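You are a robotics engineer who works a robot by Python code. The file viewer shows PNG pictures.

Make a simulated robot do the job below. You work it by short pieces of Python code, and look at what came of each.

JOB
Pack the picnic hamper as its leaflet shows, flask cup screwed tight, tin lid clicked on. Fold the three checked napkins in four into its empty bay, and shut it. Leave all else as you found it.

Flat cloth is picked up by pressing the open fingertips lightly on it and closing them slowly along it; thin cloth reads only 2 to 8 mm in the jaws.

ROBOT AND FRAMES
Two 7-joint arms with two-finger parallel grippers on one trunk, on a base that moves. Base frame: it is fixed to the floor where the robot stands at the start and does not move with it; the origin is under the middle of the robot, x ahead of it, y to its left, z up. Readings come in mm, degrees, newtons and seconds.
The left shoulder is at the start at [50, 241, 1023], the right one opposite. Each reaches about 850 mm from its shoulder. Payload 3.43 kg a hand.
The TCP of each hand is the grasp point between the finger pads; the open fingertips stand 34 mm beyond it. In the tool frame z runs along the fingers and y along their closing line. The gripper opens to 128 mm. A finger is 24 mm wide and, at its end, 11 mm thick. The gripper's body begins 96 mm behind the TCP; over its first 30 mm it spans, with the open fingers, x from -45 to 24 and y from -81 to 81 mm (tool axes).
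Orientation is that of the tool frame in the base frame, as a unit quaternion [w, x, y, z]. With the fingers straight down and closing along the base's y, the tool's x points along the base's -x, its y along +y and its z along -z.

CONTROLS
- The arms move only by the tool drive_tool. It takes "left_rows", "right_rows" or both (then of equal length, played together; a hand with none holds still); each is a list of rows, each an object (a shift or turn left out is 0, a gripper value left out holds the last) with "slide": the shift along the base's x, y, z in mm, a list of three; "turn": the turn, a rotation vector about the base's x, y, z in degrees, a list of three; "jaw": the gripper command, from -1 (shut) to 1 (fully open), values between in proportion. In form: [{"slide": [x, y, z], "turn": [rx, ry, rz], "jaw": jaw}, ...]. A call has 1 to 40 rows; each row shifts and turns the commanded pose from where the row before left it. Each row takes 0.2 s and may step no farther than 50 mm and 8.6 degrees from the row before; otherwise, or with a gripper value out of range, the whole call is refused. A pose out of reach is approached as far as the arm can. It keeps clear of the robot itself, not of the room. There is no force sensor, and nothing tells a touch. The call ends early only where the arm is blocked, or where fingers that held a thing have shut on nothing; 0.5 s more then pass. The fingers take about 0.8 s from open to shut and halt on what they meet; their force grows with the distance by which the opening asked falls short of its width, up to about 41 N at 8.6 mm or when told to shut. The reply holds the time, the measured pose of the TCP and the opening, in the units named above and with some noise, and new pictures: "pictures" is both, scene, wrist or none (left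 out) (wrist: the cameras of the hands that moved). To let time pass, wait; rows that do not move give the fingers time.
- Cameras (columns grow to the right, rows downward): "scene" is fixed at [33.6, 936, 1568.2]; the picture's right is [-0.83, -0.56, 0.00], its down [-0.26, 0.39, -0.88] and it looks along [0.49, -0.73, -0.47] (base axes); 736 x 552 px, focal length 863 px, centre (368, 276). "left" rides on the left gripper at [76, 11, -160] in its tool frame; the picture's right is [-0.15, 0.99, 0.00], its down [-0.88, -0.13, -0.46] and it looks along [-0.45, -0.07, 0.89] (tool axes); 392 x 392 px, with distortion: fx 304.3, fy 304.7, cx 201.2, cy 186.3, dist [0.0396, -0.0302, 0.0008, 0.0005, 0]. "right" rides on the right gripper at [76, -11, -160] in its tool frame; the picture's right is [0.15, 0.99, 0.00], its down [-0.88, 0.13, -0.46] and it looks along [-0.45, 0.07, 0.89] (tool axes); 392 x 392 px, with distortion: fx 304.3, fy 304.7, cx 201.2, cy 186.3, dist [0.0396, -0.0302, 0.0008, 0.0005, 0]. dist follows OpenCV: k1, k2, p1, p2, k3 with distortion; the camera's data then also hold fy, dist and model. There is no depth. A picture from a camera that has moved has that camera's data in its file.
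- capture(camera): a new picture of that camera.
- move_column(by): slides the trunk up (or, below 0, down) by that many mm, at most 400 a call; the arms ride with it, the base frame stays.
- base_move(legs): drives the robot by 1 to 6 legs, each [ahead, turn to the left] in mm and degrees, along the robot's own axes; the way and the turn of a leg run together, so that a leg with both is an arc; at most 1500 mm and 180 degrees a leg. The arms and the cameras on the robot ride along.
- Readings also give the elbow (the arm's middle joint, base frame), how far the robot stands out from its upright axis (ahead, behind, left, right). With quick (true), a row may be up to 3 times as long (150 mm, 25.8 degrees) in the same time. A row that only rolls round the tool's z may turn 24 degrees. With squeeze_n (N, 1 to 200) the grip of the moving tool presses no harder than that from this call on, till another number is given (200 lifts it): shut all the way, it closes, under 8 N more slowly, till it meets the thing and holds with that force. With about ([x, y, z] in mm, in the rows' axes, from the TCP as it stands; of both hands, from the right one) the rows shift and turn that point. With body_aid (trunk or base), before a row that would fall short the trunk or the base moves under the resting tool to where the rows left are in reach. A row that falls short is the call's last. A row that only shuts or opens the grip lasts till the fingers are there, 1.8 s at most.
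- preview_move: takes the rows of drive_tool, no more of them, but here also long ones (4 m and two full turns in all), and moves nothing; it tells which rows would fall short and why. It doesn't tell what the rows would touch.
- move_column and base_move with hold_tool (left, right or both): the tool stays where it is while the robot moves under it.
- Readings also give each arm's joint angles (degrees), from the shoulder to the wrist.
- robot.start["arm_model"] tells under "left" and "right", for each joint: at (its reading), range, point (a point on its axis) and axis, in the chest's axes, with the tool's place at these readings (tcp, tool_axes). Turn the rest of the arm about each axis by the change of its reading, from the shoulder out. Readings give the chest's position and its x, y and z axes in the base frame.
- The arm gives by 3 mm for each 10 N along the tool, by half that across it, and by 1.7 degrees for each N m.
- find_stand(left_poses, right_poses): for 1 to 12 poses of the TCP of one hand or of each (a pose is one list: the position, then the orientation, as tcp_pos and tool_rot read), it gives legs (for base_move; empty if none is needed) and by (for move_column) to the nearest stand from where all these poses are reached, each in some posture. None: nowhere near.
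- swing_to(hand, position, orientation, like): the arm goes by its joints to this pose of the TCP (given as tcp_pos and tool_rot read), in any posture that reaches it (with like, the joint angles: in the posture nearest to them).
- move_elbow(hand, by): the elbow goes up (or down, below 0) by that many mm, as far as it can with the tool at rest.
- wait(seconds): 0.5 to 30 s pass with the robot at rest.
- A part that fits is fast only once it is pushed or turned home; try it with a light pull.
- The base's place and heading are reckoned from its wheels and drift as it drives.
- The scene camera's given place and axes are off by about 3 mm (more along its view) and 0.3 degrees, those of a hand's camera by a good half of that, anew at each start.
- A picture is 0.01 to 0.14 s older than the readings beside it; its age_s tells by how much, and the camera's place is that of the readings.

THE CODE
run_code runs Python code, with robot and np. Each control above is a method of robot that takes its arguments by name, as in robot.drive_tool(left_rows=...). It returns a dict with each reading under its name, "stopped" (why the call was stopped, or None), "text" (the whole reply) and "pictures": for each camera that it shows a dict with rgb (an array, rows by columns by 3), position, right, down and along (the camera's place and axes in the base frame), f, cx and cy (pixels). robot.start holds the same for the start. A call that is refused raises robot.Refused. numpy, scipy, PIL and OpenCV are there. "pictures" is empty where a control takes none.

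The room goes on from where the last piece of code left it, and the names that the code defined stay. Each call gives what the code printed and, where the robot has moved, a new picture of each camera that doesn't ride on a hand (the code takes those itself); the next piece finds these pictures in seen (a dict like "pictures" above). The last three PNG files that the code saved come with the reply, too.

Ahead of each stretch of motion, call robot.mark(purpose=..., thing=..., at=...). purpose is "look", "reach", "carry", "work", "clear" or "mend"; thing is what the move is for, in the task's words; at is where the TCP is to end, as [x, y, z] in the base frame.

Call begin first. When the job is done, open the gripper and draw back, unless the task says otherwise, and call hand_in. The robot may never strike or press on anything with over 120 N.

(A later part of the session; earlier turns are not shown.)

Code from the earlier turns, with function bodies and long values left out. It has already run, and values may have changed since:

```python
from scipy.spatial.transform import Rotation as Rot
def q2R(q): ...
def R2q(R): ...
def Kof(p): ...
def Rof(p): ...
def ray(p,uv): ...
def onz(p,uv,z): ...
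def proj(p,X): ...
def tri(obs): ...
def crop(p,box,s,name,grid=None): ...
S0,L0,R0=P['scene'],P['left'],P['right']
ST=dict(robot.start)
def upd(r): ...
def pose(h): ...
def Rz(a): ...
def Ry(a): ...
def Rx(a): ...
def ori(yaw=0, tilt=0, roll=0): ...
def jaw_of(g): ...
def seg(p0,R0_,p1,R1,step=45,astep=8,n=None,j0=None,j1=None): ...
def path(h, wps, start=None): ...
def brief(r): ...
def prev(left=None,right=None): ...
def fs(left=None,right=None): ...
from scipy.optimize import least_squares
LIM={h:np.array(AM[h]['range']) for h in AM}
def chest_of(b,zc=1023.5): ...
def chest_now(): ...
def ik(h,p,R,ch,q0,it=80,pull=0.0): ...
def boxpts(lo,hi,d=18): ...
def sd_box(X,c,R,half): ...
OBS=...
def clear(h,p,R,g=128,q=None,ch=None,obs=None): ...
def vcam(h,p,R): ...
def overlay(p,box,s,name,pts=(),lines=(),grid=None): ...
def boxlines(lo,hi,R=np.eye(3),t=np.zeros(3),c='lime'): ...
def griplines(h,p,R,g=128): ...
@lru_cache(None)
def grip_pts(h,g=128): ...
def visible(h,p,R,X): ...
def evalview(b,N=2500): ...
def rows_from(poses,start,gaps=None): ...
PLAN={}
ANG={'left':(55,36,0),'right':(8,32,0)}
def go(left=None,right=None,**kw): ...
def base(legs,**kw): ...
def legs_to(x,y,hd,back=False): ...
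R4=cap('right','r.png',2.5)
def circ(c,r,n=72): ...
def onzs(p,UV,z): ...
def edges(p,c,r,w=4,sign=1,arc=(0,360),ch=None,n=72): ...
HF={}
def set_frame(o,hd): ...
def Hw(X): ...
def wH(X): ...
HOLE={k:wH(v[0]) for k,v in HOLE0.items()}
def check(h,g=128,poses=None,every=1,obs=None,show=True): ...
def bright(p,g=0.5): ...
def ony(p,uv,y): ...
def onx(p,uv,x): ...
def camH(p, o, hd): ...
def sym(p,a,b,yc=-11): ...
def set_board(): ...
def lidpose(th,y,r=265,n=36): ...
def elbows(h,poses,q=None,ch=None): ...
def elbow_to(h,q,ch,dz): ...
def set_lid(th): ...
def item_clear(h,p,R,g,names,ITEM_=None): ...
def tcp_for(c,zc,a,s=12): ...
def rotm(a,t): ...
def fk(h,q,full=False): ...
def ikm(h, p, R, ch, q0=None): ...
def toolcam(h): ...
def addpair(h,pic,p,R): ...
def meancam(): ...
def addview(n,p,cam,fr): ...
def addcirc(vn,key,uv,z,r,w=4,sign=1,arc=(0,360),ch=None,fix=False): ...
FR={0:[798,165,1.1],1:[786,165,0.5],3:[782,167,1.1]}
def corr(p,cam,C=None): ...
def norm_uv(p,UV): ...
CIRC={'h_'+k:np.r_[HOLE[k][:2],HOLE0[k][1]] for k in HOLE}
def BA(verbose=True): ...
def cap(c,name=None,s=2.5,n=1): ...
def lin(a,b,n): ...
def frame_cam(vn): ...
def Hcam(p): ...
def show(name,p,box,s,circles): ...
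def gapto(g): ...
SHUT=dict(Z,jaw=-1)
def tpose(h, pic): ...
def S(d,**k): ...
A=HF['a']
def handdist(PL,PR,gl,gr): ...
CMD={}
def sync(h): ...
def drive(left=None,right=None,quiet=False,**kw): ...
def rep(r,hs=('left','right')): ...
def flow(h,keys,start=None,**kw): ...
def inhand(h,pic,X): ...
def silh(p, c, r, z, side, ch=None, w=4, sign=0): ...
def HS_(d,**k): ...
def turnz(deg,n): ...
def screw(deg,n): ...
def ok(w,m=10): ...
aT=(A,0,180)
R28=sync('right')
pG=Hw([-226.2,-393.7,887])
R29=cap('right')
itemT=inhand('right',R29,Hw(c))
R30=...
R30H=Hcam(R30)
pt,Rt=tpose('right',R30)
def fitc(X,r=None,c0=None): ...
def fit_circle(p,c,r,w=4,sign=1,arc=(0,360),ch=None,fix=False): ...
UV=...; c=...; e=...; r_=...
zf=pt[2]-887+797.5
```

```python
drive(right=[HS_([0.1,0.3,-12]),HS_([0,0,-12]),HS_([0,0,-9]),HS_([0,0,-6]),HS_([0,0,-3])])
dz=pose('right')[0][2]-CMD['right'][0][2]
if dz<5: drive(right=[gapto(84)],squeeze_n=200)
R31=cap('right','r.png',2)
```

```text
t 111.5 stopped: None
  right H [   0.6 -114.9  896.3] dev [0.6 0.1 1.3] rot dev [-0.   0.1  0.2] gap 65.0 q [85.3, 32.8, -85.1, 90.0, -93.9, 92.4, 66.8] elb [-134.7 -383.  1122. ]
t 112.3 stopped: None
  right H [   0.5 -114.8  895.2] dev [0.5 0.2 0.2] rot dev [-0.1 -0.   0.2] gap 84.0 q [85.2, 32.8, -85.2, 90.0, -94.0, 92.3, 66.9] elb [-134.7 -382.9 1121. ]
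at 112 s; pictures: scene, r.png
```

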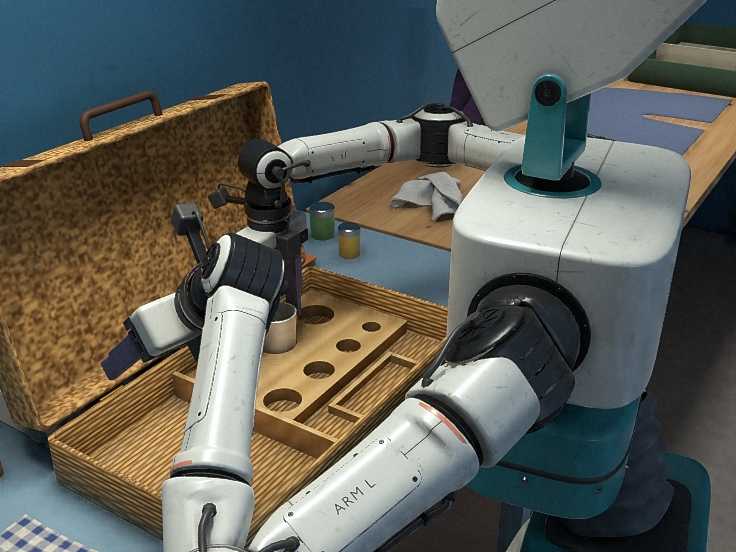

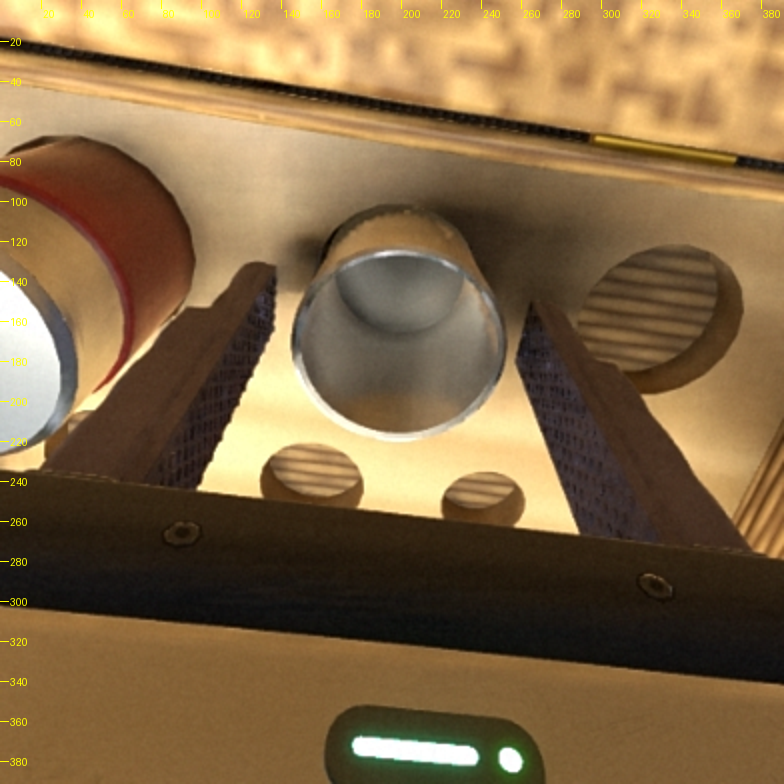

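```python
ITEM={'yellow':([109.6,-488],21,860),'green':([204.4,-531],25,865),'t2':([272,-345.5],33,877),'blue':([284,-460],13,858),'black':([260,-256],17,858),'knob':([172.4,-353],9,828),
'P_flask':([1,0],36,919),'P_t1':([0,-115],33,887)}
for k in('t2','yellow','green','blue','black'): ITEM['P_'+k]=(HOLE[k][:2],ITEM[k][1],ITEM[k][2]+9.5)
OBS['table']=(Hw([17,222,772.5]),HF['R'],np.array([336,840,25.]))
bx,by=chest_now()[0][:2]
def solve(h,p,R,ch,seeds):
    best=None
    for s in seeds:
        q,e=ik(h,p,R,ch,s,it=60)
        if e<0.5:
            m=np.minimum(q-LIM[h][:,0],LIM[h][:,1]-q).min()
            if best is None or m>best[1]: best=(q,m)
    return best
SEED=[[90,60,-85,70,-90,80,30],[95,100,-85,120,-85,90,40]]
seq=['t2','yellow','green','blue','black']
import time; t0=time.time()
for bh in(40,50):
    ch=chest_of((bx,by,bh),1141); sh=ch[0]+ch[1]@[50,-241,0]; print('heading',bh,wH(sh))
    for i,k in enumerate(seq):
        c,r,top=ITEM[k]; found=[]
        for t in range(0,70,5):
            for hd in range(-30,100,15):
                p,R=tcp_for(c,top-14,(hd,t,180)); g=2*r+22
                if np.linalg.norm(p-236*R[:,2]-sh)>585: continue
                if min(clear('right',p,R,g,obs=['lid','rightw','wall','board','handle']).values())<20 or item_clear('right',p,R,g,seq[i+1:]+['knob'])<12: continue
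                s=solve('right',p,R,ch,SEED[:1])
                if s is None: continue
                cl=min(clear('right',p,R,g,s[0],ch,obs=['lid','rightw','wall','board','handle']).values())
                if cl>=20: found.append((t,hd,cl,round(s[1])))
            if len(found)>=3: break
        print(' ',k,found)
print(time.time()-t0)
```

```text
heading 40 [-328.3 -208.  1141. ]
  t2 [(10, 30, 20, 37), (15, 45, 29, 40), (20, 45, 28, 45)]
  yellow [(0, -30, 109, 34), (0, -15, 107, 34), (0, 0, 110, 34), (0, 15, 107, 34), (0, 30, 109, 34), (0, 45, 99, 34), (0, 60, 89, 34), (0, 75, 85, 34), (0, 90, 89, 34)]
  green [(10, -30, 79, 41), (10, -15, 78, 42), (15, -30, 93, 46), (15, -15, 95, 48), (15, 0, 100, 48), (15, 15, 101, 43)]
  blue [(20, -30, 29, 44), (20, -15, 32, 44), (20, 0, 38, 40)]
  black []
heading 50 [-304.1 -172.5 1141. ]
  t2 [(10, 30, 20, 39), (10, 45, 24, 37), (15, 45, 29, 42)]
  yellow [(0, -30, 109, 27), (0, -15, 107, 27), (0, 0, 110, 27), (0, 15, 107, 27), (0, 30, 109, 27), (0, 45, 99, 27), (0, 60, 89, 27), (0, 75, 85, 27), (0, 90, 89, 27)]
  green [(10, -30, 79, 41), (10, -15, 78, 40), (15, -30, 93, 35), (15, -15, 95, 34), (15, 0, 100, 35), (15, 15, 101, 37)]
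  blue [(20, -30, 29, 47), (20, -15, 32, 46), (20, 0, 38, 43)]
  black []
0.2138073444366455
at 112 s; pictures: none, as the robot has not moved
```

```python
for bh in(45,55,62):
    ch=chest_of((bx,by,bh),1141); sh=ch[0]+ch[1]@[50,-241,0]; c,r,top=ITEM['black']; res=[]
    for t in range(20,75,5):
        for hd in range(40,105,5):
            p,R=tcp_for(c,top-14,(hd,t,180)); g=54
            D=np.linalg.norm(p-236*R[:,2]-sh)
            if D>598: continue
            s=solve('right',p,R,ch,SEED[:1])
            if s is None: continue
            cl=clear('right',p,R,g,s[0],ch,obs=['lid','rightw','wall','board']); cl['knob']=item_clear('right',p,R,g,['knob'])
            res.append((min(cl.values()),t,hd,round(D),round(s[1]),cl))
    res.sort(key=lambda r:-r[0]); print(bh); [print('  ',r) for r in res[:4]]
placed=['P_flask','P_t1']
for bh in(45,55):
  ch=chest_of((bx,by,bh),1141); placed=['P_flask','P_t1']
  for k,t in(('t2',15),('yellow',0),('green',12),('blue',22),('black',45)):
    c,r,top=ITEM['P_'+k]; res=[]
    for hd in range(-120,181,20):
        p,R=tcp_for(c,top-14,(hd,t,180)); g=2*r+14
        s=solve('right',p,R,ch,SEED)
        if s is None: continue
        cl=min(clear('right',p,R,g,s[0],ch,obs=['lid','rightw','back','front','div']).values()); ic=item_clear('right',p,R,g,placed)
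        res.append((hd,round(s[1]),cl,ic))
    print(bh,k,res); placed.append('P_'+k)
```

```text
45
   (21, 65, 70, 598, 2, {'lid': 21, 'rightw': 86, 'wall': 57, 'board': 66, 'knob': 34})
   (16, 40, 80, 598, 30, {'lid': 16, 'rightw': 113, 'wall': 29, 'board': 63, 'knob': 78})
   (16, 70, 65, 586, 2, {'lid': 16, 'rightw': 75, 'wall': 57, 'board': 64, 'knob': 18})
   (15, 50, 75, 595, 33, {'lid': 15, 'rightw': 100, 'wall': 41, 'board': 64, 'knob': 68})
55
   (16, 40, 80, 595, 19, {'lid': 16, 'rightw': 113, 'wall': 29, 'board': 63, 'knob': 78})
   (16, 70, 65, 589, 13, {'lid': 16, 'rightw': 75, 'wall': 57, 'board': 64, 'knob': 18})
   (15, 50, 75, 594, 3, {'lid': 15, 'rightw': 100, 'wall': 41, 'board': 64, 'knob': 68})
   (15, 60, 70, 592, 7, {'lid': 15, 'rightw': 86, 'wall': 55, 'board': 64, 'knob': 44})
62
   (16, 70, 65, 597, 21, {'lid': 16, 'rightw': 75, 'wall': 57, 'board': 64, 'knob': 18})
   (13, 35, 80, 591, 30, {'lid': 13, 'rightw': 116, 'wall': 28, 'board': 62, 'knob': 83})
   (13, 45, 75, 592, 27, {'lid': 13, 'rightw': 102, 'wall': 38, 'board': 62, 'knob': 75})
   (11, 65, 65, 588, 21, {'lid': 11, 'rightw': 76, 'wall': 57, 'board': 63, 'knob': 29})
45 t2 [(-120, 2, -5, 38), (-100, 2, 3, 53), (-80, 15, 2, 54), (-60, 12, 3, 39), (-40, 8, 10, 22), (-20, 6, 14, 14), (0, 5, 15, 19), (20, 6, 15, 19), (40, 10, 11, 27), (60, 14, 4, 43), (80, 19, 2, 58), (100, 24, 3, 59), (120, 28, -4, 44), (140, 30, -1, 28), (160, 25, 6, 20), (180, 21, 1, 20)]
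45 yellow [(-60, 3, 106, 31), (-40, 3, 103, 44), (-20, 3, 95, 54), (0, 3, 98, 54), (20, 3, 100, 40), (40, 3, 103, 28), (60, 3, 107, 23), (80, 3, 105, 25), (100, 3, 105, 23), (120, 3, 106, 31), (140, 3, 103, 44), (160, 3, 100, 54), (180, 3, 101, 54)]
45 green [(-40, 11, 12, 30), (-20, 9, 7, 24), (0, 5, 7, 27), (20, 3, 5, 22), (60, 2, 16, 22), (80, 4, 28, 16), (100, 8, 30, 15), (120, 11, 17, 10), (140, 15, 9, 17), (160, 19, 5, 22), (180, 22, 7, 27)]
45 blue [(80, 2, 19, 34), (100, 7, 20, 32), (120, 15, 11, 26), (140, 18, 6, 21), (160, 20, 6, 26), (180, 20, 11, 36)]
45 black [(80, 2, 39, 16), (100, 10, 39, 17), (120, 24, 39, 10), (140, 34, 7, 3), (160, 28, -25, 10), (180, 18, -31, 11)]
55 t2 [(-100, 6, 3, 53), (-80, 12, 2, 54), (-60, 7, 3, 39), (-40, 4, 10, 22), (-20, 2, 14, 14), (0, 2, 15, 19), (20, 4, 15, 19), (40, 3, 11, 27), (60, 4, 4, 43), (80, 7, 2, 58), (100, 10, 3, 59), (120, 15, -4, 44), (140, 19, -1, 28), (160, 24, 6, 20), (180, 22, 1, 20)]
55 yellow []
55 green [(-40, 4, 12, 30), (120, 4, 17, 10), (140, 8, 9, 17), (160, 11, 5, 22), (180, 14, 7, 27)]
55 blue [(100, 2, 20, 32), (120, 2, 11, 26), (140, 3, 6, 21), (160, 10, 6, 26), (180, 16, 11, 36)]
55 black [(80, 3, 39, 16), (100, 2, 39, 17), (120, 5, 39, 10), (140, 18, 7, 3), (160, 27, -25, 10), (180, 21, -31, 11)]
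at 112 s; pictures: none, as the robot has not moved
```

```python
def evalstand(hy,bh,zc,hx=-515):
    b=Hw([hx,hy,0]); ch=chest_of((b[0],b[1],bh),zc); sh=ch[0]+ch[1]@[50,-241,0]; print('stand',hy,bh,zc,wH(sh))
    placed=['P_flask','P_t1']
    for i,k in enumerate(seq):
        c,r,top=ITEM[k]; best=None
        for t in range(0,70,5):
            for hd in range(-30,100,5 if k=='black' else 15):
                p,R=tcp_for(c,top-14,(hd,t,180)); g=2*r+22; D=np.linalg.norm(p-236*R[:,2]-sh)
                if D>583: continue
                s=solve('right',p,R,ch,SEED[:1])
                if s is None: continue
                cl=min(min(clear('right',p,R,g,s[0],ch,obs=['lid','rightw','wall','board','handle']).values()),item_clear('right',p,R,g,seq[i+1:]+['knob'])+8)
                sc=min(cl,30)+min(s[1],15)-0.3*t
                if best is None or sc>best[0]: best=(sc,t,hd,cl,round(s[1]),round(D))
        if best is None: print(' ',k,None); continue
        t=best[1]; c,r,top=ITEM['P_'+k]; res=[]
        for hd in range(-60,121,20):
            p,R=tcp_for(c,top-14,(hd,t,180)); g=2*r+14; s=solve('right',p,R,ch,SEED)
            if s is None or s[1]<5: continue
            cl=min(min(clear('right',p,R,g,s[0],ch,obs=['lid','rightw','back','front','div']).values()),item_clear('right',p,R,g,placed))
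            if cl>=10: res.append((hd,round(s[1]),cl))
        print(' ',k,best[1:],res); placed.append('P_'+k)
for hy,bh,zc in[(-190,35,1141),(-190,42,1141),(-250,35,1141),(-250,42,1141),(-250,42,1080),(-300,42,1141)]: evalstand(hy,bh,zc)
```

```text
stand -190 35 1141 [-338.8 -361.8 1141. ]
  t2 (15, 45, 29, 41, 564) [(-40, 17, 10), (-20, 20, 14), (0, 17, 15), (20, 16, 15), (40, 16, 11)]
  yellow (0, -30, 75, 32, 467) [(-40, 24, 44), (-20, 28, 54), (0, 28, 54), (20, 28, 40), (40, 28, 28), (60, 28, 23), (80, 28, 25), (100, 29, 23), (120, 29, 31)]
  green (0, -30, 51, 30, 570) [(-40, 25, 10), (60, 28, 18), (80, 28, 15), (100, 28, 15), (120, 28, 17)]
  blue (20, -15, 32, 48, 546) [(-40, 6, 15), (100, 7, 21), (120, 13, 11)]
  black (65, 75, 32, 43, 579) []
stand -190 42 1141 [-319.1 -339.1 1141. ]
  t2 (15, 45, 29, 43, 546) [(-40, 17, 10), (-20, 14, 14), (0, 11, 15), (20, 10, 15), (40, 11, 11)]
  yellow (0, -30, 75, 33, 455) [(-40, 20, 44), (-20, 22, 54), (0, 22, 54), (20, 22, 40), (40, 22, 28), (60, 22, 23), (80, 22, 25), (100, 22, 23), (120, 22, 31)]
  green (0, -30, 51, 31, 559) [(-40, 20, 10), (60, 28, 18), (80, 28, 15), (100, 28, 15), (120, 28, 17)]
  blue (20, -15, 32, 49, 530) [(120, 8, 11)]
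  black (55, 80, 30, 47, 573) [(100, 13, 10)]
stand -250 35 1141 [-338.8 -421.8 1141. ]
  t2 (15, 45, 29, 42, 564) [(-40, 16, 10), (-20, 20, 14), (0, 24, 15), (20, 22, 15), (40, 22, 11)]
  yellow (0, -30, 75, 31, 455) [(-40, 24, 44), (-20, 27, 54), (0, 28, 54), (20, 28, 40), (40, 28, 28), (60, 28, 23), (80, 28, 25), (100, 29, 23), (120, 29, 31)]
  green (0, -30, 51, 29, 555) [(-60, 9, 17), (-40, 27, 10), (60, 28, 18), (80, 28, 15), (100, 28, 15), (120, 28, 17)]
  blue (20, -15, 32, 46, 541) [(-40, 9, 15), (-20, 9, 14), (100, 10, 21), (120, 16, 11)]
  black (55, 80, 30, 43, 580) [(100, 17, 10)]
stand -250 42 1141 [-319.1 -399.1 1141. ]
  t2 (15, 45, 29, 43, 544) [(-40, 16, 10), (-20, 19, 14), (0, 18, 15), (20, 15, 15), (40, 15, 11)]
  yellow (0, -30, 75, 33, 439) [(-40, 20, 44), (-20, 27, 54), (0, 28, 54), (20, 28, 40), (40, 28, 28), (60, 28, 23), (80, 28, 25), (100, 29, 23), (120, 29, 31)]
  green (0, -30, 51, 30, 541) [(-40, 23, 10), (60, 28, 18), (80, 28, 15), (100, 28, 15), (120, 28, 17)]
  blue (20, -15, 32, 47, 522) [(-40, 7, 15), (120, 11, 11)]
  black (55, 80, 30, 52, 563) [(100, 13, 10)]
stand -250 42 1080 [-319.1 -399.1 1080. ]
  t2 (15, 45, 29, 34, 544) [(-40, 9, 10), (-20, 13, 14), (0, 17, 15), (20, 16, 15), (40, 16, 11)]
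  yellow (0, -30, 75, 21, 439) [(-40, 20, 44), (-20, 22, 54), (0, 22, 54), (20, 22, 40), (40, 22, 28), (60, 22, 23), (80, 22, 25), (100, 22, 23), (120, 22, 31)]
  green (0, -30, 51, 20, 541) [(-40, 22, 10), (60, 22, 18), (80, 22, 15), (100, 22, 15), (120, 22, 17)]
  blue (20, -15, 32, 37, 520) [(120, 10, 11)]
  black (55, 80, 30, 57, 550) [(100, 8, 10)]
stand -300 42 1141 [-319.1 -449.1 1141. ]
  t2 (15, 45, 29, 43, 547) [(-40, 15, 10), (-20, 19, 14), (0, 24, 15), (20, 22, 15), (40, 21, 11)]
  yellow (0, -30, 75, 32, 432) [(-40, 21, 44), (-20, 27, 54), (0, 28, 54), (20, 28, 40), (40, 28, 28), (60, 28, 23), (80, 28, 25), (100, 29, 23), (120, 29, 31)]
  green (0, -30, 51, 30, 531) [(-60, 7, 17), (-40, 27, 10), (60, 28, 18), (80, 28, 15), (100, 28, 15), (120, 28, 17)]
  blue (20, -15, 32, 45, 521) [(-40, 6, 15), (-20, 11, 14), (0, 5, 12), (100, 8, 21), (120, 15, 11)]
  black (55, 80, 30, 53, 559) [(100, 14, 10)]
at 112 s; pictures: none, as the robot has not moved
```

```python
R4b=camH(R4,(258,308),-45.6)
print(tri([(R4b,(110,193)),(R0,(248,5))]))
for uv in [(110,180),(140,213),(133,245),(20,160)]: print(uv,[onz(R4b,uv,z) for z in(30,100,400)])
R4H=camH(R4,FR[1][:2],FR[1][2]); print('legs',onz(R4H,(208,60),0),onz(R4H,(215,58),0),onz(R4H,(203,52),0),onz(R4H,(249,62),0))
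for uv in[(705,470),(690,455),(712,500)]: print([wH(onz(frame_cam('S0'),uv,z)@HF['R'].T+HF['o']) for z in(100,250)])
crop(R4,(0,120,200,260),5,'a.png',10)
```

```text
(array([ 167.3, -132.8,  372.9]), [0.8, 0.8])
(110, 180) [array([117.2, -75.2,  30. ]), array([135. , -84.9, 100. ]), array([ 211.5, -126.3,  400. ])]
(140, 213) [array([  16.9, -224.7,   30. ]), array([  40.5, -225.8,  100. ]), array([ 141.6, -230.6,  400. ])]
(133, 245) [array([-126.9, -234.2,   30. ]), array([ -95.1, -234.7,  100. ]), array([  41.3, -237.1,  400. ])]
(20, 160) [array([ 96.9, 263.1,  30. ]), array([115.9, 234. , 100. ]), array([197.4, 109.6, 400. ])]
legs [-280.  -554.7    0. ] [-286.  -582.2    0. ] [-246.  -550.7    0. ] [-360.1 -694.7    0. ]
[array([ -553.9, -1115.5,   100. ]), array([-573.6, -921.2,  250. ])]
[array([ -506.6, -1154.5,   100. ]), array([-531. , -956.2,  250. ])]
[array([ -595.3, -1012.5,   100. ]), array([-610.7, -828.7,  250. ])]
at 112 s; pictures: a.png
```

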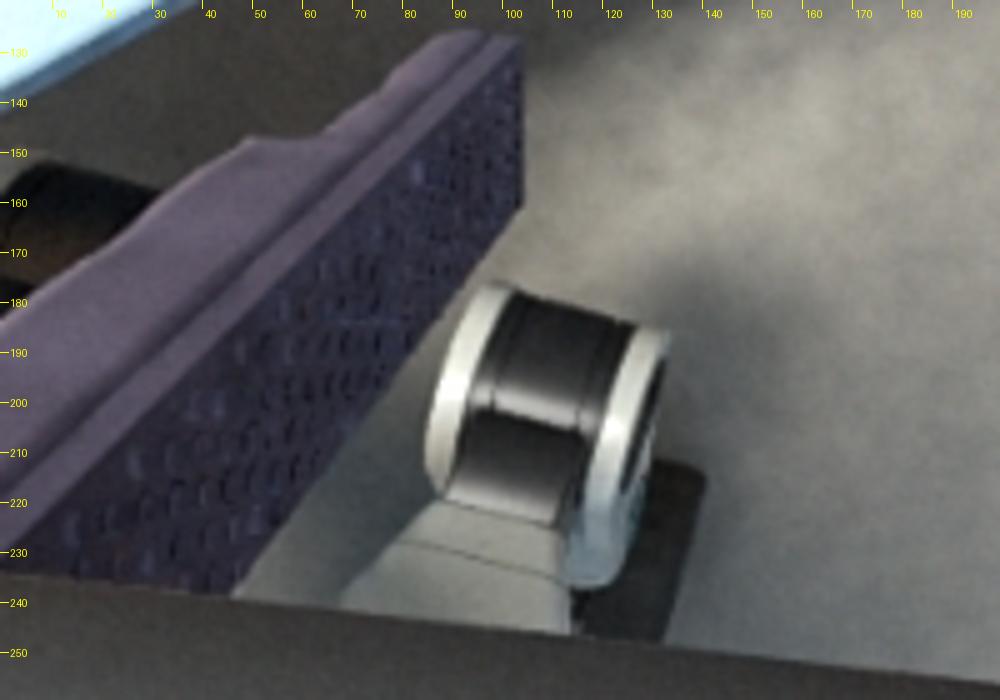

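```python
robot.mark(purpose='clear',thing='first tumbler',at=Hw([-138,-319,1030]).tolist())
rr=flow('right',[(Hw([0,-115,960]),aT),(Hw([-40,-180,1010]),(A+3,3,180)),(Hw([-138,-319,1030]),(A+10,10,180))],gap=92)
w=check('right',92); r=prev(right=rr)
tg=Hw([-517,-285,0]); lg=legs_to(tg[0],tg[1],40,back=True); print(lg)
if ok(w) and 'every' in r['text']:
    go(right=rr)
    robot.mark(purpose='reach',thing='second tumbler',at=Hw([266,-350,885]).tolist())
    r=base(lg); R32=sync('right'); L32=sync('left'); crop(R32,(0,0,392,392),2.5,'r.png',20)
```

```text
right n 8 {'lid': (13, 0), 'table': (105, 0), 'wall': (256, 0), 'handle': (63, 1), 'board': (139, 0), 'div': (121, 0), 'back': (53, 0), 'front': (160, 7), 'insert': (75, 0), 'leftw': (324, 0), 'rightw': (113, 4)} q [ 97.7  82.4 -69.9 132.9 -77.8 103.2  51.9]
every row is in reach
[[0, np.float64(80.84516626532633)], [np.float64(-234.04621796237055), 0], [0, np.float64(-51.745166265326304)]]
t 114.4 stopped: None
  right H [-138.1 -317.7 1029.9] dev [-0.1  1.3 -0.1] rot dev [-0.1 -0.3 -0.1] gap 92.1 q [97.7, 82.2, -69.8, 133.3, -78.0, 103.2, 52.4] elb [-315.9 -570.9 1157. ]
t 124.9 stopped: stopped in leg 3: the robot was blocked (the scanner: something stands in the base's way); the commanded pose is now the measured one
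  left [ 257.3  370.1 1040.2] z [0.51, 0.54, -0.67] y [0.73, -0.69, -0.0] gap 82.3 q [53.0, 61.0, -34.5, 138.4, -119.0, 81.9, 41.7] elb [-130.0, 227.0, 1059.0]
  right [ 700.4   59.9 1029.8] z [0.07, 0.16, -0.98] y [0.93, -0.36, 0.0] gap 92.1 q [97.6, 82.0, -69.7, 133.1, -78.1, 103.4, 52.4] elb [825.0, -222.0, 1157.0]
  base [279.3, -133.2, 69.1] chest [276.1, -129.6, 1142.2]
at 125 s; pictures: scene, r.png
```

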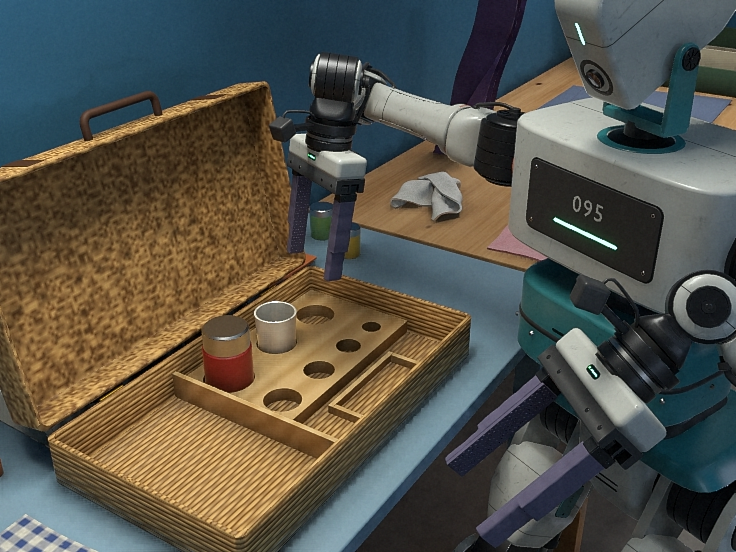

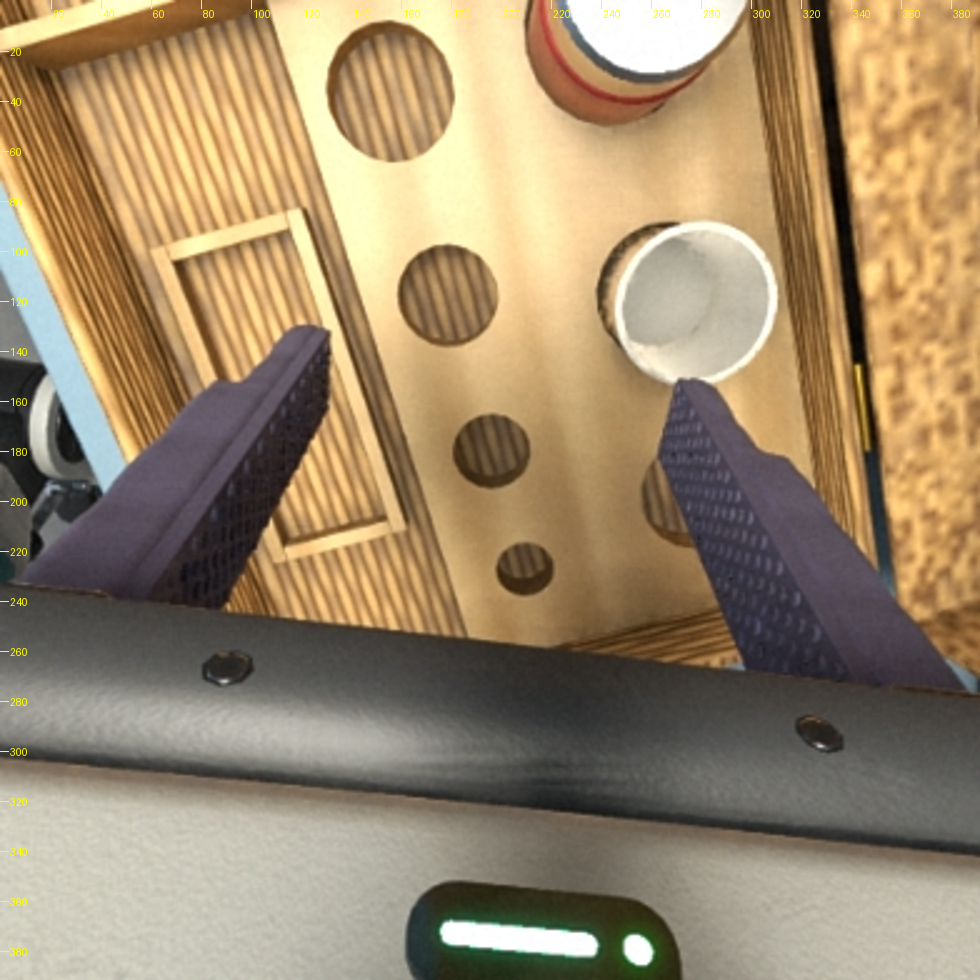

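```python
def register(pic,keys,guess=None,w=6,verbose=True):
    # re-locate the hamper from the empty holes seen in a picture; keys: {hole: pixel}
    P_=[];Q_=[]
    for k,uv in keys.items():
        c0=onz(pic,uv,828) if uv is not None else Hw(HOLE[k])
        c,r_,e,UV=fit_circle(pic,c0,CIRC['h_'+k][2]+.2,w); P_.append(HOLE[k][:2]);Q_.append(c[:2])
        if verbose: print(k,c,r_,e)
    P_=np.array(P_);Q_=np.array(Q_)
    s=least_squares(lambda v:(P_@Rz(v[2])[:2,:2].T+v[:2]-Q_).ravel(),[*HF['o'][:2],HF['a']]); print('frame',s.x,np.abs(s.fun).max().round(2)); return s.x
def use_frame(v):
    set_frame(v[:2],v[2]); set_lid(101.5); set_board(); R=HF['R']; OBS.pop('body',None)
    OBS['table']=(Hw([19,222,772.5]),R,np.array([334,840,25.]))
    OBS['div']=(Hw([-100,55,828]),R,np.array([156,5,21.]));OBS['back']=(Hw([60,-11,835]),R,np.array([5,286,37.]));OBS['front']=(Hw([-261,-11,835]),R,np.array([5,286,37.]));OBS['insert']=(Hw([-45,-118,814]),R,np.array([100,170,14.]))
    OBS['leftw']=(Hw([-100,270,835]),R,np.array([166,5,37.]));OBS['rightw']=(Hw([-100,-292,835]),R,np.array([166,5,37.]))
v=register(R32,{'green':(156,36),'yellow':(178.5,117),'black':(196,179.5),'blue':(209,226.5)}); use_frame(v)
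print('base in H',wH(ST['chest position']),ST['robot x, y, heading'][2]-HF['a'])
R32H=Hcam(R32); print('table edge',[onz(R32H,uv,797.5) for uv in[(0,103),(35,190)]],[onz(Hcam(R28),uv,797.5) for uv in[(125,176),(265,195)]])
S33=cap('scene',n=4); crop(S33,(430,230,736,552),4,'a.png',20); print(r['text'])
```

```text
green [683.  171.4 828. ] 27.82 0.12
yellow [686.1  81.5 828. ] 23.76 0.11
black [688.9   1.8 828. ] 19.57 0.12
blue [691.3 -66.  828. ] 15.39 0.09
frame [783.1 175.4   1.9] 0.39
base in H [-517.  -287.9 1142.2] 67.17999541230928
table edge [array([-310.2,  -18.7,  797.5]), array([-315.9, -134.6,  797.5])] [array([-319.1, -319.5,  797.5]), array([-323.2, -489. ,  797.5])]
clock: 124.9
left_tcp_pos: [257.3, 370.1, 1040.2]
left_tool_rot: [-0.162, 0.838, 0.362, 0.375]
left_finger_gap: 82.3
left_joint angles: [53.0, 61.0, -34.5, 138.4, -119.0, 81.9, 41.7]
left_elbow: [-130.0, 227.0, 1059.0]
right_tcp_pos: [700.4, 59.9, 1029.8]
right_tool_rot: [-0.047, 0.822, 0.563, 0.073]
right_finger_gap: 92.1
right_joint angles: [97.6, 82.0, -69.7, 133.1, -78.1, 103.4, 52.4]
right_elbow: [825.0, -222.0, 1157.0]
trunk travel left (down, up): [-313.0, 88.0]
robot x, y, heading: [279.3, -133.2, 69.1]
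stands out: [510.0, 280.0, 580.0, 610.0]
chest position: [276.1, -129.6, 1142.2]
chest axes: [[0.358, 0.9337, 0.0], [-0.9337, 0.358, 0.0], [0.0, 0.0, 1.0]]
stopped in leg 3: the robot was blocked (the scanner: something stands in the base's way); the commanded pose is now the measured one
at 125 s; pictures: a.png
```

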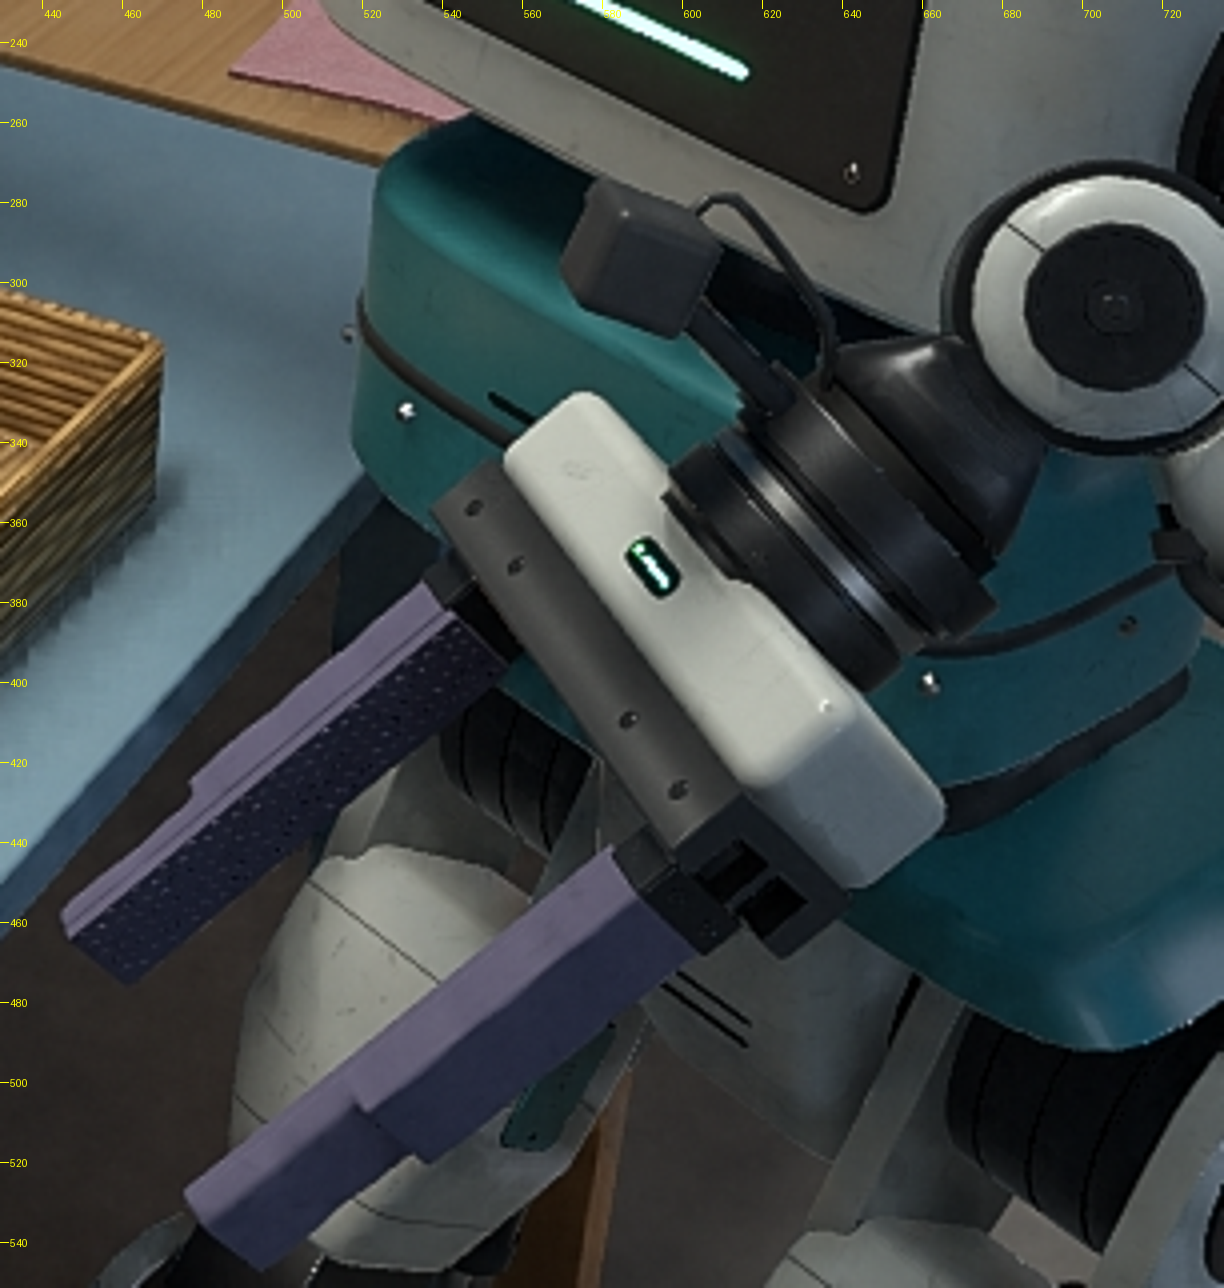

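```python
A=HF['a']; seq=['t2','yellow','green','black','blue']
def evalhere():
    ch=chest_now(); sh=ch[0]+ch[1]@[50,-241,0]; print(wH(sh)); placed=['P_flask','P_t1']
    for i,k in enumerate(seq):
        c,r,top=ITEM[k]; al=[]
        for t in range(0,70,5):
            for hd in range(-30,100,5 if k=='black' else 15):
                p,R=tcp_for(c,top-14,(hd+A,t,180)); g=2*r+22; D=np.linalg.norm(p-236*R[:,2]-sh)
                if D>583: continue
                s=solve('right',p,R,ch,SEED)
                if s is None: continue
                cl=min(min(clear('right',p,R,g,s[0],ch,obs=['lid','rightw','wall','board','handle']).values()),item_clear('right',p,R,g,seq[i+1:]+['knob'])+8)
                al.append((round(min(cl,30)+min(s[1],15)-0.3*t,1),t,hd,cl,round(s[1]),round(D),s[0].round().tolist()))
        al.sort(key=lambda a:-a[0]); print(k,al[:2])
        if not al: continue
        t=al[0][1]; c,r,top=ITEM['P_'+k]; res=[]
        for hd in range(-120,181,20):
            p,R=tcp_for(c,top-14,(hd+A,t,180)); g=2*r+14; s=solve('right',p,R,ch,SEED)
            if s is None: continue
            cl=min(min(clear('right',p,R,g,s[0],ch,obs=['lid','rightw','back','front','div']).values()),item_clear('right',p,R,g,placed))
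            if cl>=8: res.append((hd,round(s[1]),cl))
        print('    place',res); placed.append('P_'+k)
evalhere()
```

```text
[-275.5 -335.6 1142.2]
t2 [(39.5, 15, 45, 29, 36, 504, [86.0, 111.0, -94.0, 76.0, -83.0, 68.0, -13.0]), (39.0, 10, 45, 27, 40, 518, [85.0, 107.0, -92.0, 72.0, -84.0, 74.0, -14.0])]
    place [(-40, 10, 11), (-20, 6, 14), (0, 3, 16), (40, 2, 11)]
yellow [(np.float64(39.2), 0, -30, 76, 9, 416, [85.0, 138.0, -97.0, 102.0, -88.0, 79.0, 61.0]), (np.float64(39.2), 0, -15, 73, 9, 416, [85.0, 138.0, -97.0, 102.0, -88.0, 79.0, 46.0])]
    place [(-40, 12, 45), (-20, 16, 54), (0, 16, 53), (20, 16, 40), (40, 16, 27), (60, 16, 23), (80, 16, 25), (100, 16, 23), (120, 16, 31), (140, 16, 45), (160, 16, 54), (180, 16, 53)]
green [(45.0, 0, -30, 51, 23, 519, [86.0, 124.0, -96.0, 71.0, -85.0, 82.0, 44.0]), (45.0, 0, -15, 48, 23, 519, [86.0, 124.0, -96.0, 71.0, -85.0, 82.0, 29.0])]
    place [(-40, 13, 10), (40, 28, 10), (60, 28, 17), (80, 28, 15), (100, 28, 15), (120, 28, 17), (140, 28, 10)]
black [(28.5, 55, 80, 32, 22, 537, [129.0, 121.0, -125.0, 65.0, -53.0, 62.0, -80.0]), (27.0, 60, 80, 34, 20, 543, [135.0, 124.0, -127.0, 62.0, -51.0, 64.0, -84.0])]
    place [(100, 5, 16)]
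blue [(39.0, 20, -15, 32, 29, 488, [85.0, 118.0, -99.0, 82.0, -101.0, 64.0, 50.0]), (39.0, 20, 0, 38, 26, 491, [86.0, 121.0, -99.0, 81.0, -96.0, 60.0, 30.0])]
    place [(180, 12, 12)]
at 125 s; pictures: none, as the robot has not moved
```

```python
print(ANG)
def fixang(h):
    # nearest (yaw,tilt,roll) to the stored ones for the present commanded orientation
    R=CMD[h][1]; s=least_squares(lambda a:np.r_[Rot.from_matrix(ori(*a)@R.T).as_rotvec(degrees=True),0.01*(a-np.array(ANG[h]))],np.array(ANG[h],float)); ANG[h]=tuple(s.x)
fixang('right'); fixang('left')
a2=(A+42,15,180); c,r_,top=ITEM['t2']; p2,R2_=tcp_for(c,top,a2,s=22); pre=p2-R2_[:,2]*75
rr=flow('right',[(Hw([-20,-350,1020]),(A+55,12,180)),(Hw([170,-430,990]),(A+45,15,180)),(pre,a2)],gap=92)
w=check('right',92); r=prev(right=rr)
if ok(w,20) and 'every' in r['text']:
    robot.mark(purpose='reach',thing='second tumbler',at=p2.tolist())
    go(right=rr); R34=sync('right'); R34H=Hcam(R34); print(fit_circle(R34H,[*c,877],32.8,4,-1)[:3]); crop(R34,(0,0,392,392),3,'r.png',20)
```

```text
{'left': (np.float64(47.19070603676939), np.float64(48.0), np.float64(-180.0)), 'right': (np.float64(69.19070603676938), np.float64(10.0), np.float64(180.0))}
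ik err 1 2.9 [102.  102.2 -67.6 142.  -70.9 105.5  46. ]
ik err 2 9.0 [109.  112.4 -70.7 142.  -69.1 109.8  38.4]
ik err 3 6.6 [111.6 123.3 -69.7 142.  -69.9 113.   29.4]
right n 13 {'lid': (15, 12), 'table': (128, 12), 'wall': (49, 12), 'handle': (204, 0), 'board': (98, 12), 'div': (224, 0), 'back': (120, 7), 'front': (168, 0), 'insert': (159, 4), 'leftw': (403, 0), 'rightw': (115, 4)} q [110.7 113.3 -90.3  80.4 -99.1  92.2  -9.1]
right hand would fall short: row 3 (row 3: joint 4 at its end (1 is at the shoulder); short by 12.0 mm and 1.0 degrees; another posture of the arm reaches the last pose; with body_aid the robot looks for a place from which the rows are in reach)
at 125 s; pictures: scene
```

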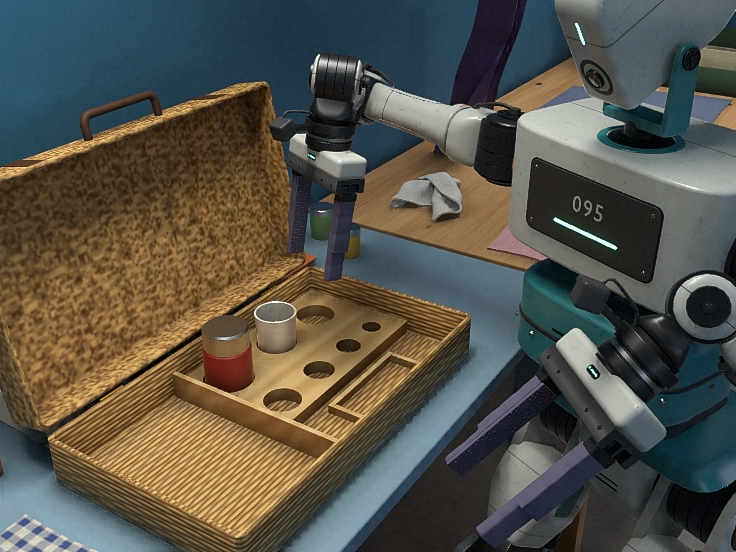

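```python
a2=(A+45,17,180); p2,R2_=tcp_for(c,top,a2,s=22); pre=p2-R2_[:,2]*62+HF['R']@[4,-6,0]
rr=flow('right',[(Hw([-12,-225,1005]),(A+62,8,180)),(Hw([40,-380,995]),(A+55,10,180)),(Hw([190,-420,975]),(A+47,16,180)),(pre,a2)],gap=90)
w=check('right',90); r=prev(right=rr); print(clear('right',p2,R2_,90))
if ok(w,20) and 'every' in r['text']:
    robot.mark(purpose='reach',thing='second tumbler',at=p2.tolist())
    go(right=rr); R34=sync('right'); R34H=Hcam(R34); print(fit_circle(R34H,[*c,877],32.8,4,-1)[:3]); crop(R34,(0,0,392,392),3,'r.png',20)
```

```text
right n 13 {'lid': (27, 12), 'table': (114, 12), 'wall': (43, 12), 'handle': (149, 2), 'board': (106, 12), 'div': (210, 0), 'back': (96, 3), 'front': (181, 0), 'insert': (137, 4), 'leftw': (390, 0), 'rightw': (93, 4)} q [103.3 114.9 -89.3  79.5 -93.8  85.  -14. ]
every row is in reach
{'lid': 28, 'table': 55, 'wall': 34, 'handle': 254, 'board': 84, 'div': 392, 'back': 152, 'front': 445, 'insert': 174, 'leftw': 586, 'rightw': 151}
t 128.5 stopped: None
  right H [ 260.3 -365.4  947.9] dev [-0.4  1.4  0.1] rot dev [ 0.1 -0.2 -0.1] gap 89.0 q [94.4, 115.2, -85.9, 79.9, -89.4, 80.8, -13.6] elb [ -53.7 -552.9 1135. ]
(array([ 271.4, -344.9,  877. ]), 32.89, 0.01)
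at 129 s; pictures: scene, r.png
```

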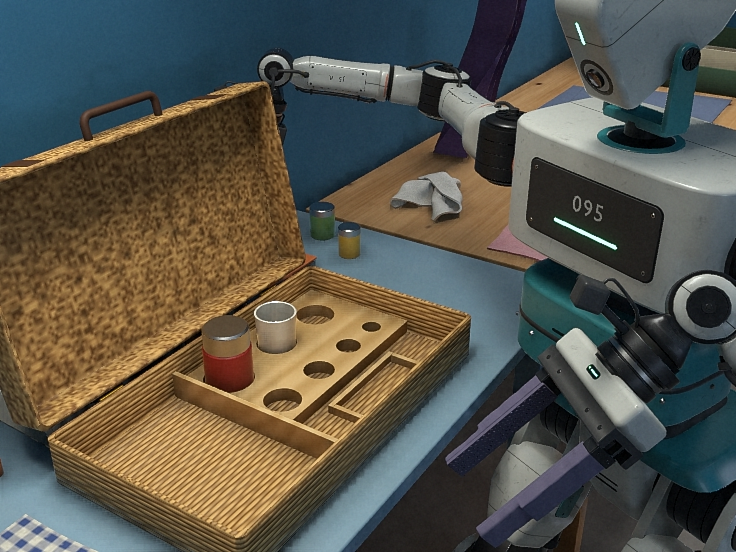

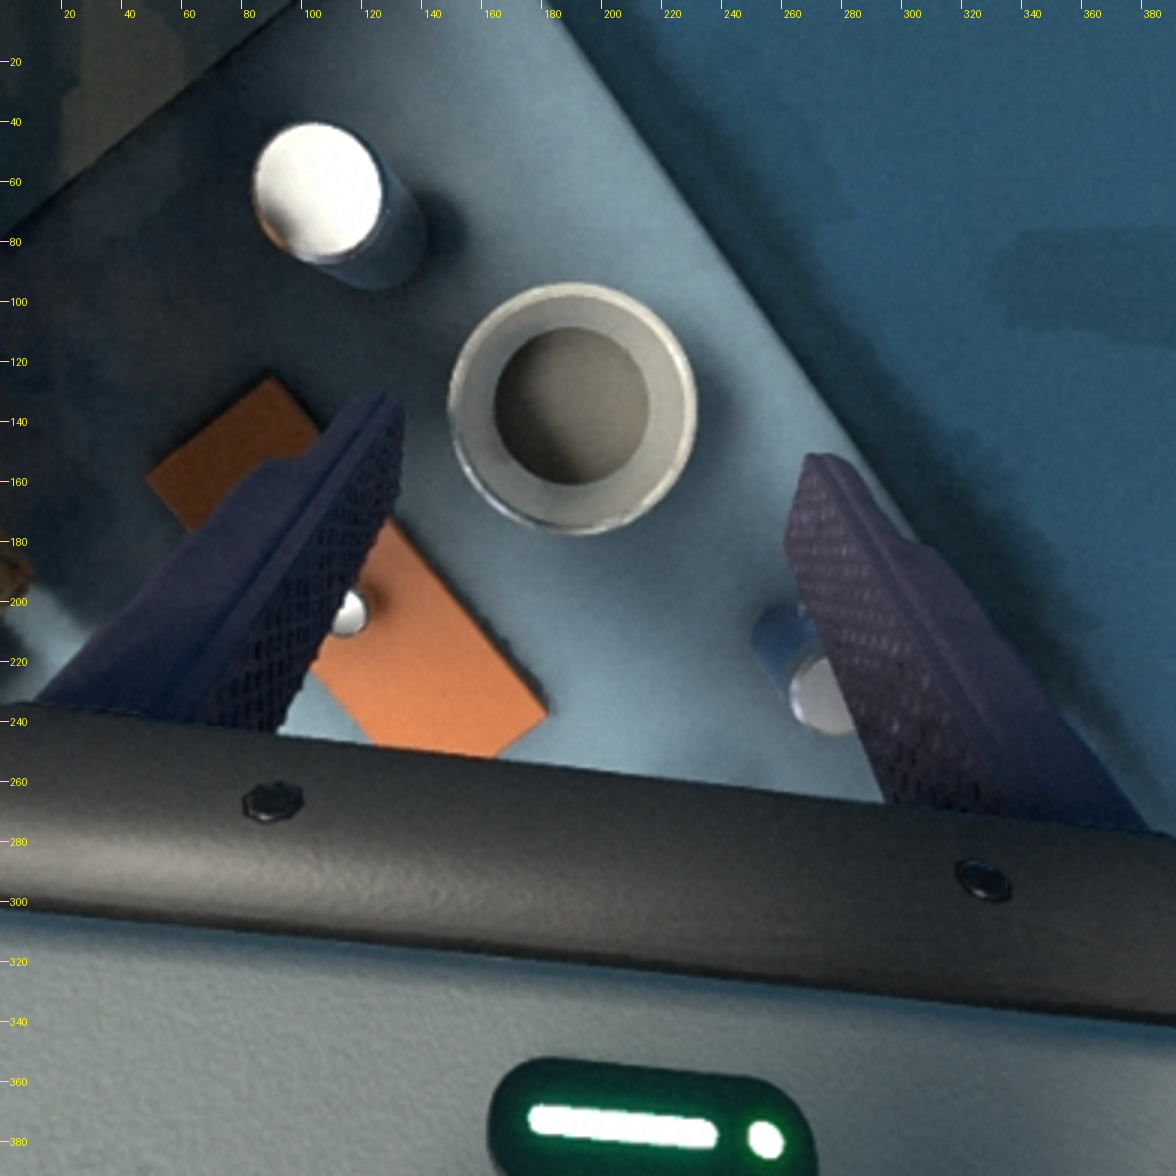

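```python
R2c=frame_cam('R2'); S9c=frame_cam('S9')
print('black top',tri([(R34H,(106,63)),(R2c,(247,192.5))]),[fit_circle(R34H,onz(R34H,(106,63),z),17,3,-1)[:3] for z in(850,856)],'base',fit_circle(R34H,onz(R34H,(124,78),797.5),16.5,3,0,arc=(-170,-20))[:3])
print('blue top',tri([(R34H,(277,231)),(S9c,(270,213)),(R2c,(158.3,182))]))
print('lid',[onz(R34H,uv,811) for uv in[(91,125),(48,159),(183,237)]],'edge',[onz(R34H,uv,797.5) for uv in[(185,5),(280,140)]],'foot',[onz(R34H,uv,800) for uv in[(0,82),(98,0)]])
c2=np.array([271.4,-344.9]); p2,R2_=tcp_for(c2,877,a2,s=22)
rr=flow('right',[(p2-R2_[:,2]*40,a2),(p2,a2)],step=24)
go(right=rr); drive(right=[SHUT],squeeze_n=25)
R35=cap('right','r.png',2.5); print(fit_circle(Hcam(R35),[*c2,877],30,2.5,1)[:3])
```

```text
black top (array([ 252.8, -258.7,  860.7]), [0.2, 0.2]) [(array([ 251.7, -255. ,  850. ]), 17.12, 0.12), (array([ 252.1, -256.9,  856. ]), 16.75, 0.12)] base (array([ 253.1, -258.8,  797.5]), 18.58, 0.14)
blue top (array([ 282.6, -459.1,  858.5]), [1.1, 1.9, 1.6])
lid [array([ 200.2, -278.3,  811. ]), array([ 145.1, -278.4,  811. ]), array([ 200.9, -425.2,  811. ])] edge [array([ 343.4, -243.3,  797.5]), array([ 345.3, -406.6,  797.5])] foot [array([ 154.9, -192.9,  800. ]), array([ 278.8, -192.4,  800. ])]
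t 129.7 stopped: None
  right H [ 268.9 -347.   888.8] dev [-0.   0.4  0.3] rot dev [-0.   0.1  0. ] gap 89.0 q [96.3, 112.3, -97.9, 77.8, -88.2, 70.9, -13.0] elb [ -42.3 -541.3 1128. ]
t 131.4 stopped: None
  right H [ 269.  -346.9  888.7] dev [0.1 0.5 0.2] rot dev [ 0. -0.  0.] gap 63.8 q [96.3, 112.3, -97.9, 77.8, -88.2, 70.9, -13.0] elb [ -42.3 -541.3 1128. ]
(array([ 270.2, -345.8,  877. ]), 30.52, 0.25)
at 131 s; pictures: scene, r.png
```

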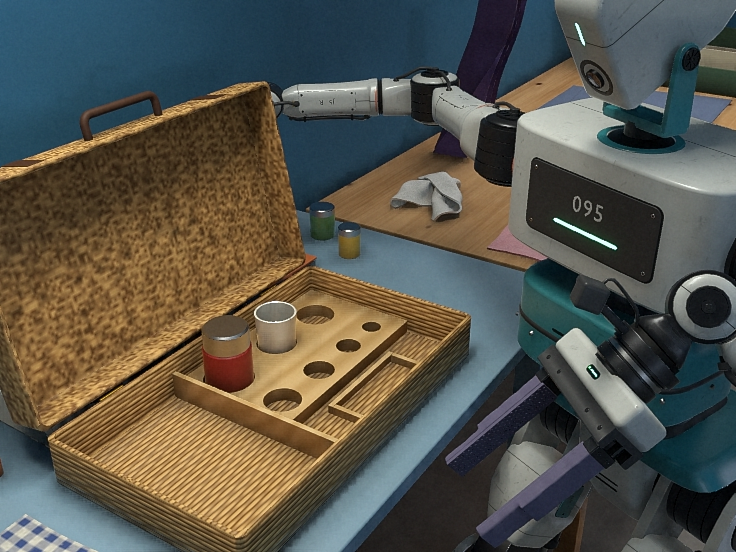

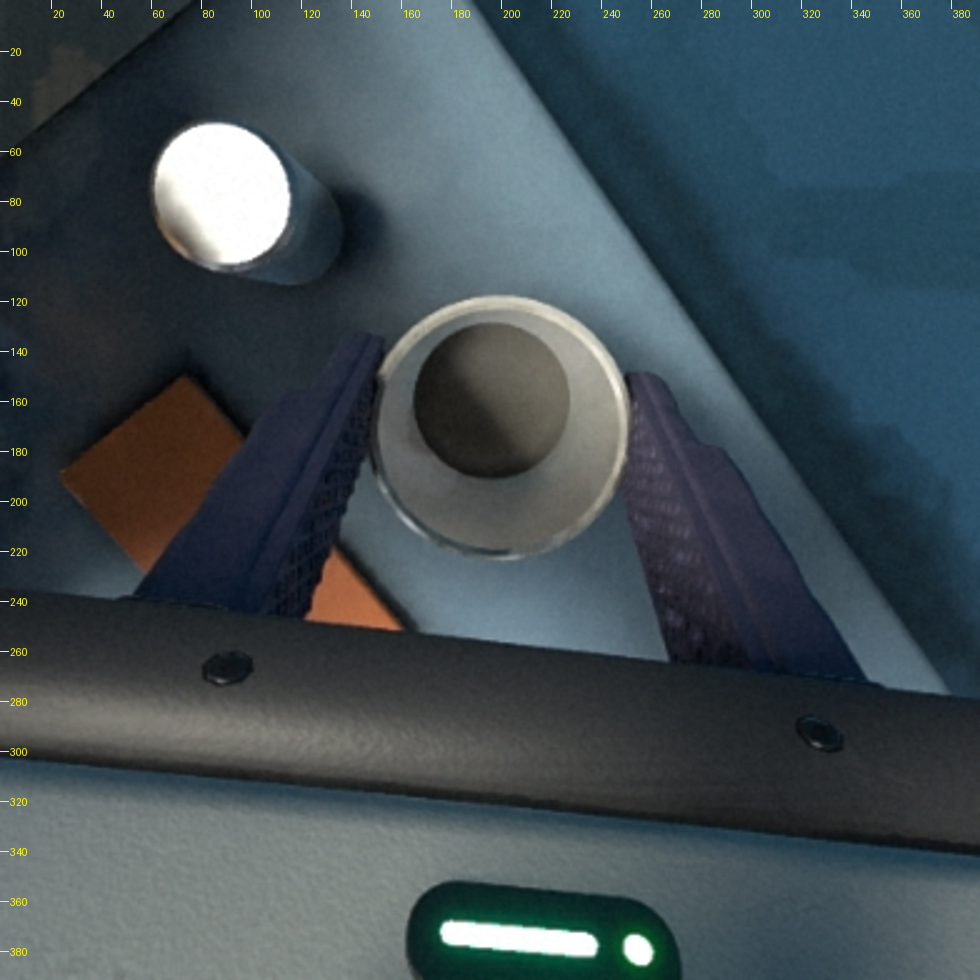

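```python
ITEM['black']=([252.8,-258.7],17.5,860.5); ITEM['blue']=([282.6,-459.1],13.5,858.5)
footT=inhand('right',R35,Hw([271.0,-345.2,797.5])); print(footT)
def over(k,z,a,fT=None): return Hw([HOLE[k][0],HOLE[k][1],z])-ori(*a)@(footT if fT is None else fT)
aP=(A-25,17,180); tg=over('t2',846,aP); print(wH(tg))
rr=flow('right',[(Hw([268,-360,945]),a2),(Hw([195,-425,985]),a2),(Hw([40,-390,992]),(A+30,17,180)),(Hw([5,-280,988]),(A-10,17,180)),(tg+[0,0,22],aP),(tg,aP)])
w=check('right',64); r=prev(right=rr)
print([wH(p+R@footT).round().tolist() for p,R in PLAN['right']])
if ok(w,18) and 'every' in r['text']:
    robot.mark(purpose='carry',thing='second tumbler',at=over('t2',807,aP).tolist())
    go(right=rr); R36=cap('right','r.png',3,n=3)
```

```text
[-23.8  -0.2  88. ]
[  -2.7 -219.2  937.1]
ik err 10 3.7 [103.7 127.9 -77.1 142.  -92.9 107.8  75.2]
ik err 11 3.3 [102.8 119.8 -78.8 142.  -93.2 110.   91.1]
right n 15 {'lid': (26, 0), 'table': (99, 0), 'wall': (36, 0), 'handle': (174, 14), 'board': (92, 0), 'div': (235, 14), 'back': (41, 14), 'front': (220, 7), 'insert': (73, 14), 'leftw': (417, 14), 'rightw': (41, 14)} q [ 94.2  99.2 -88.8 137.9 -99.7 105.  128.8]
every row is in reach
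[[270.0, -353.0, 841.0], [258.0, -379.0, 872.0], [228.0, -408.0, 887.0], [188.0, -422.0, 895.0], [144.0, -417.0, 898.0], [101.0, -408.0, 899.0], [58.0, -396.0, 901.0], [34.0, -379.0, 901.0], [25.0, -360.0, 900.0], [19.0, -339.0, 900.0], [15.0, -317.0, 899.0], [10.0, -293.0, 898.0], [6.0, -266.0, 895.0], [2.0, -234.0, 883.0], [0.0, -220.0, 846.0]]
t 135.0 stopped: None
  right H [  -3.4 -219.4  937.4] dev [-0.6 -0.2  0.3] rot dev [0.4 0.1 0.4] gap 63.6 q [67.8, 100.7, -64.5, 138.2, -97.7, 99.9, 129.0] elb [  -4.4 -486.5 1165. ]
at 135 s; pictures: scene, r.png
```

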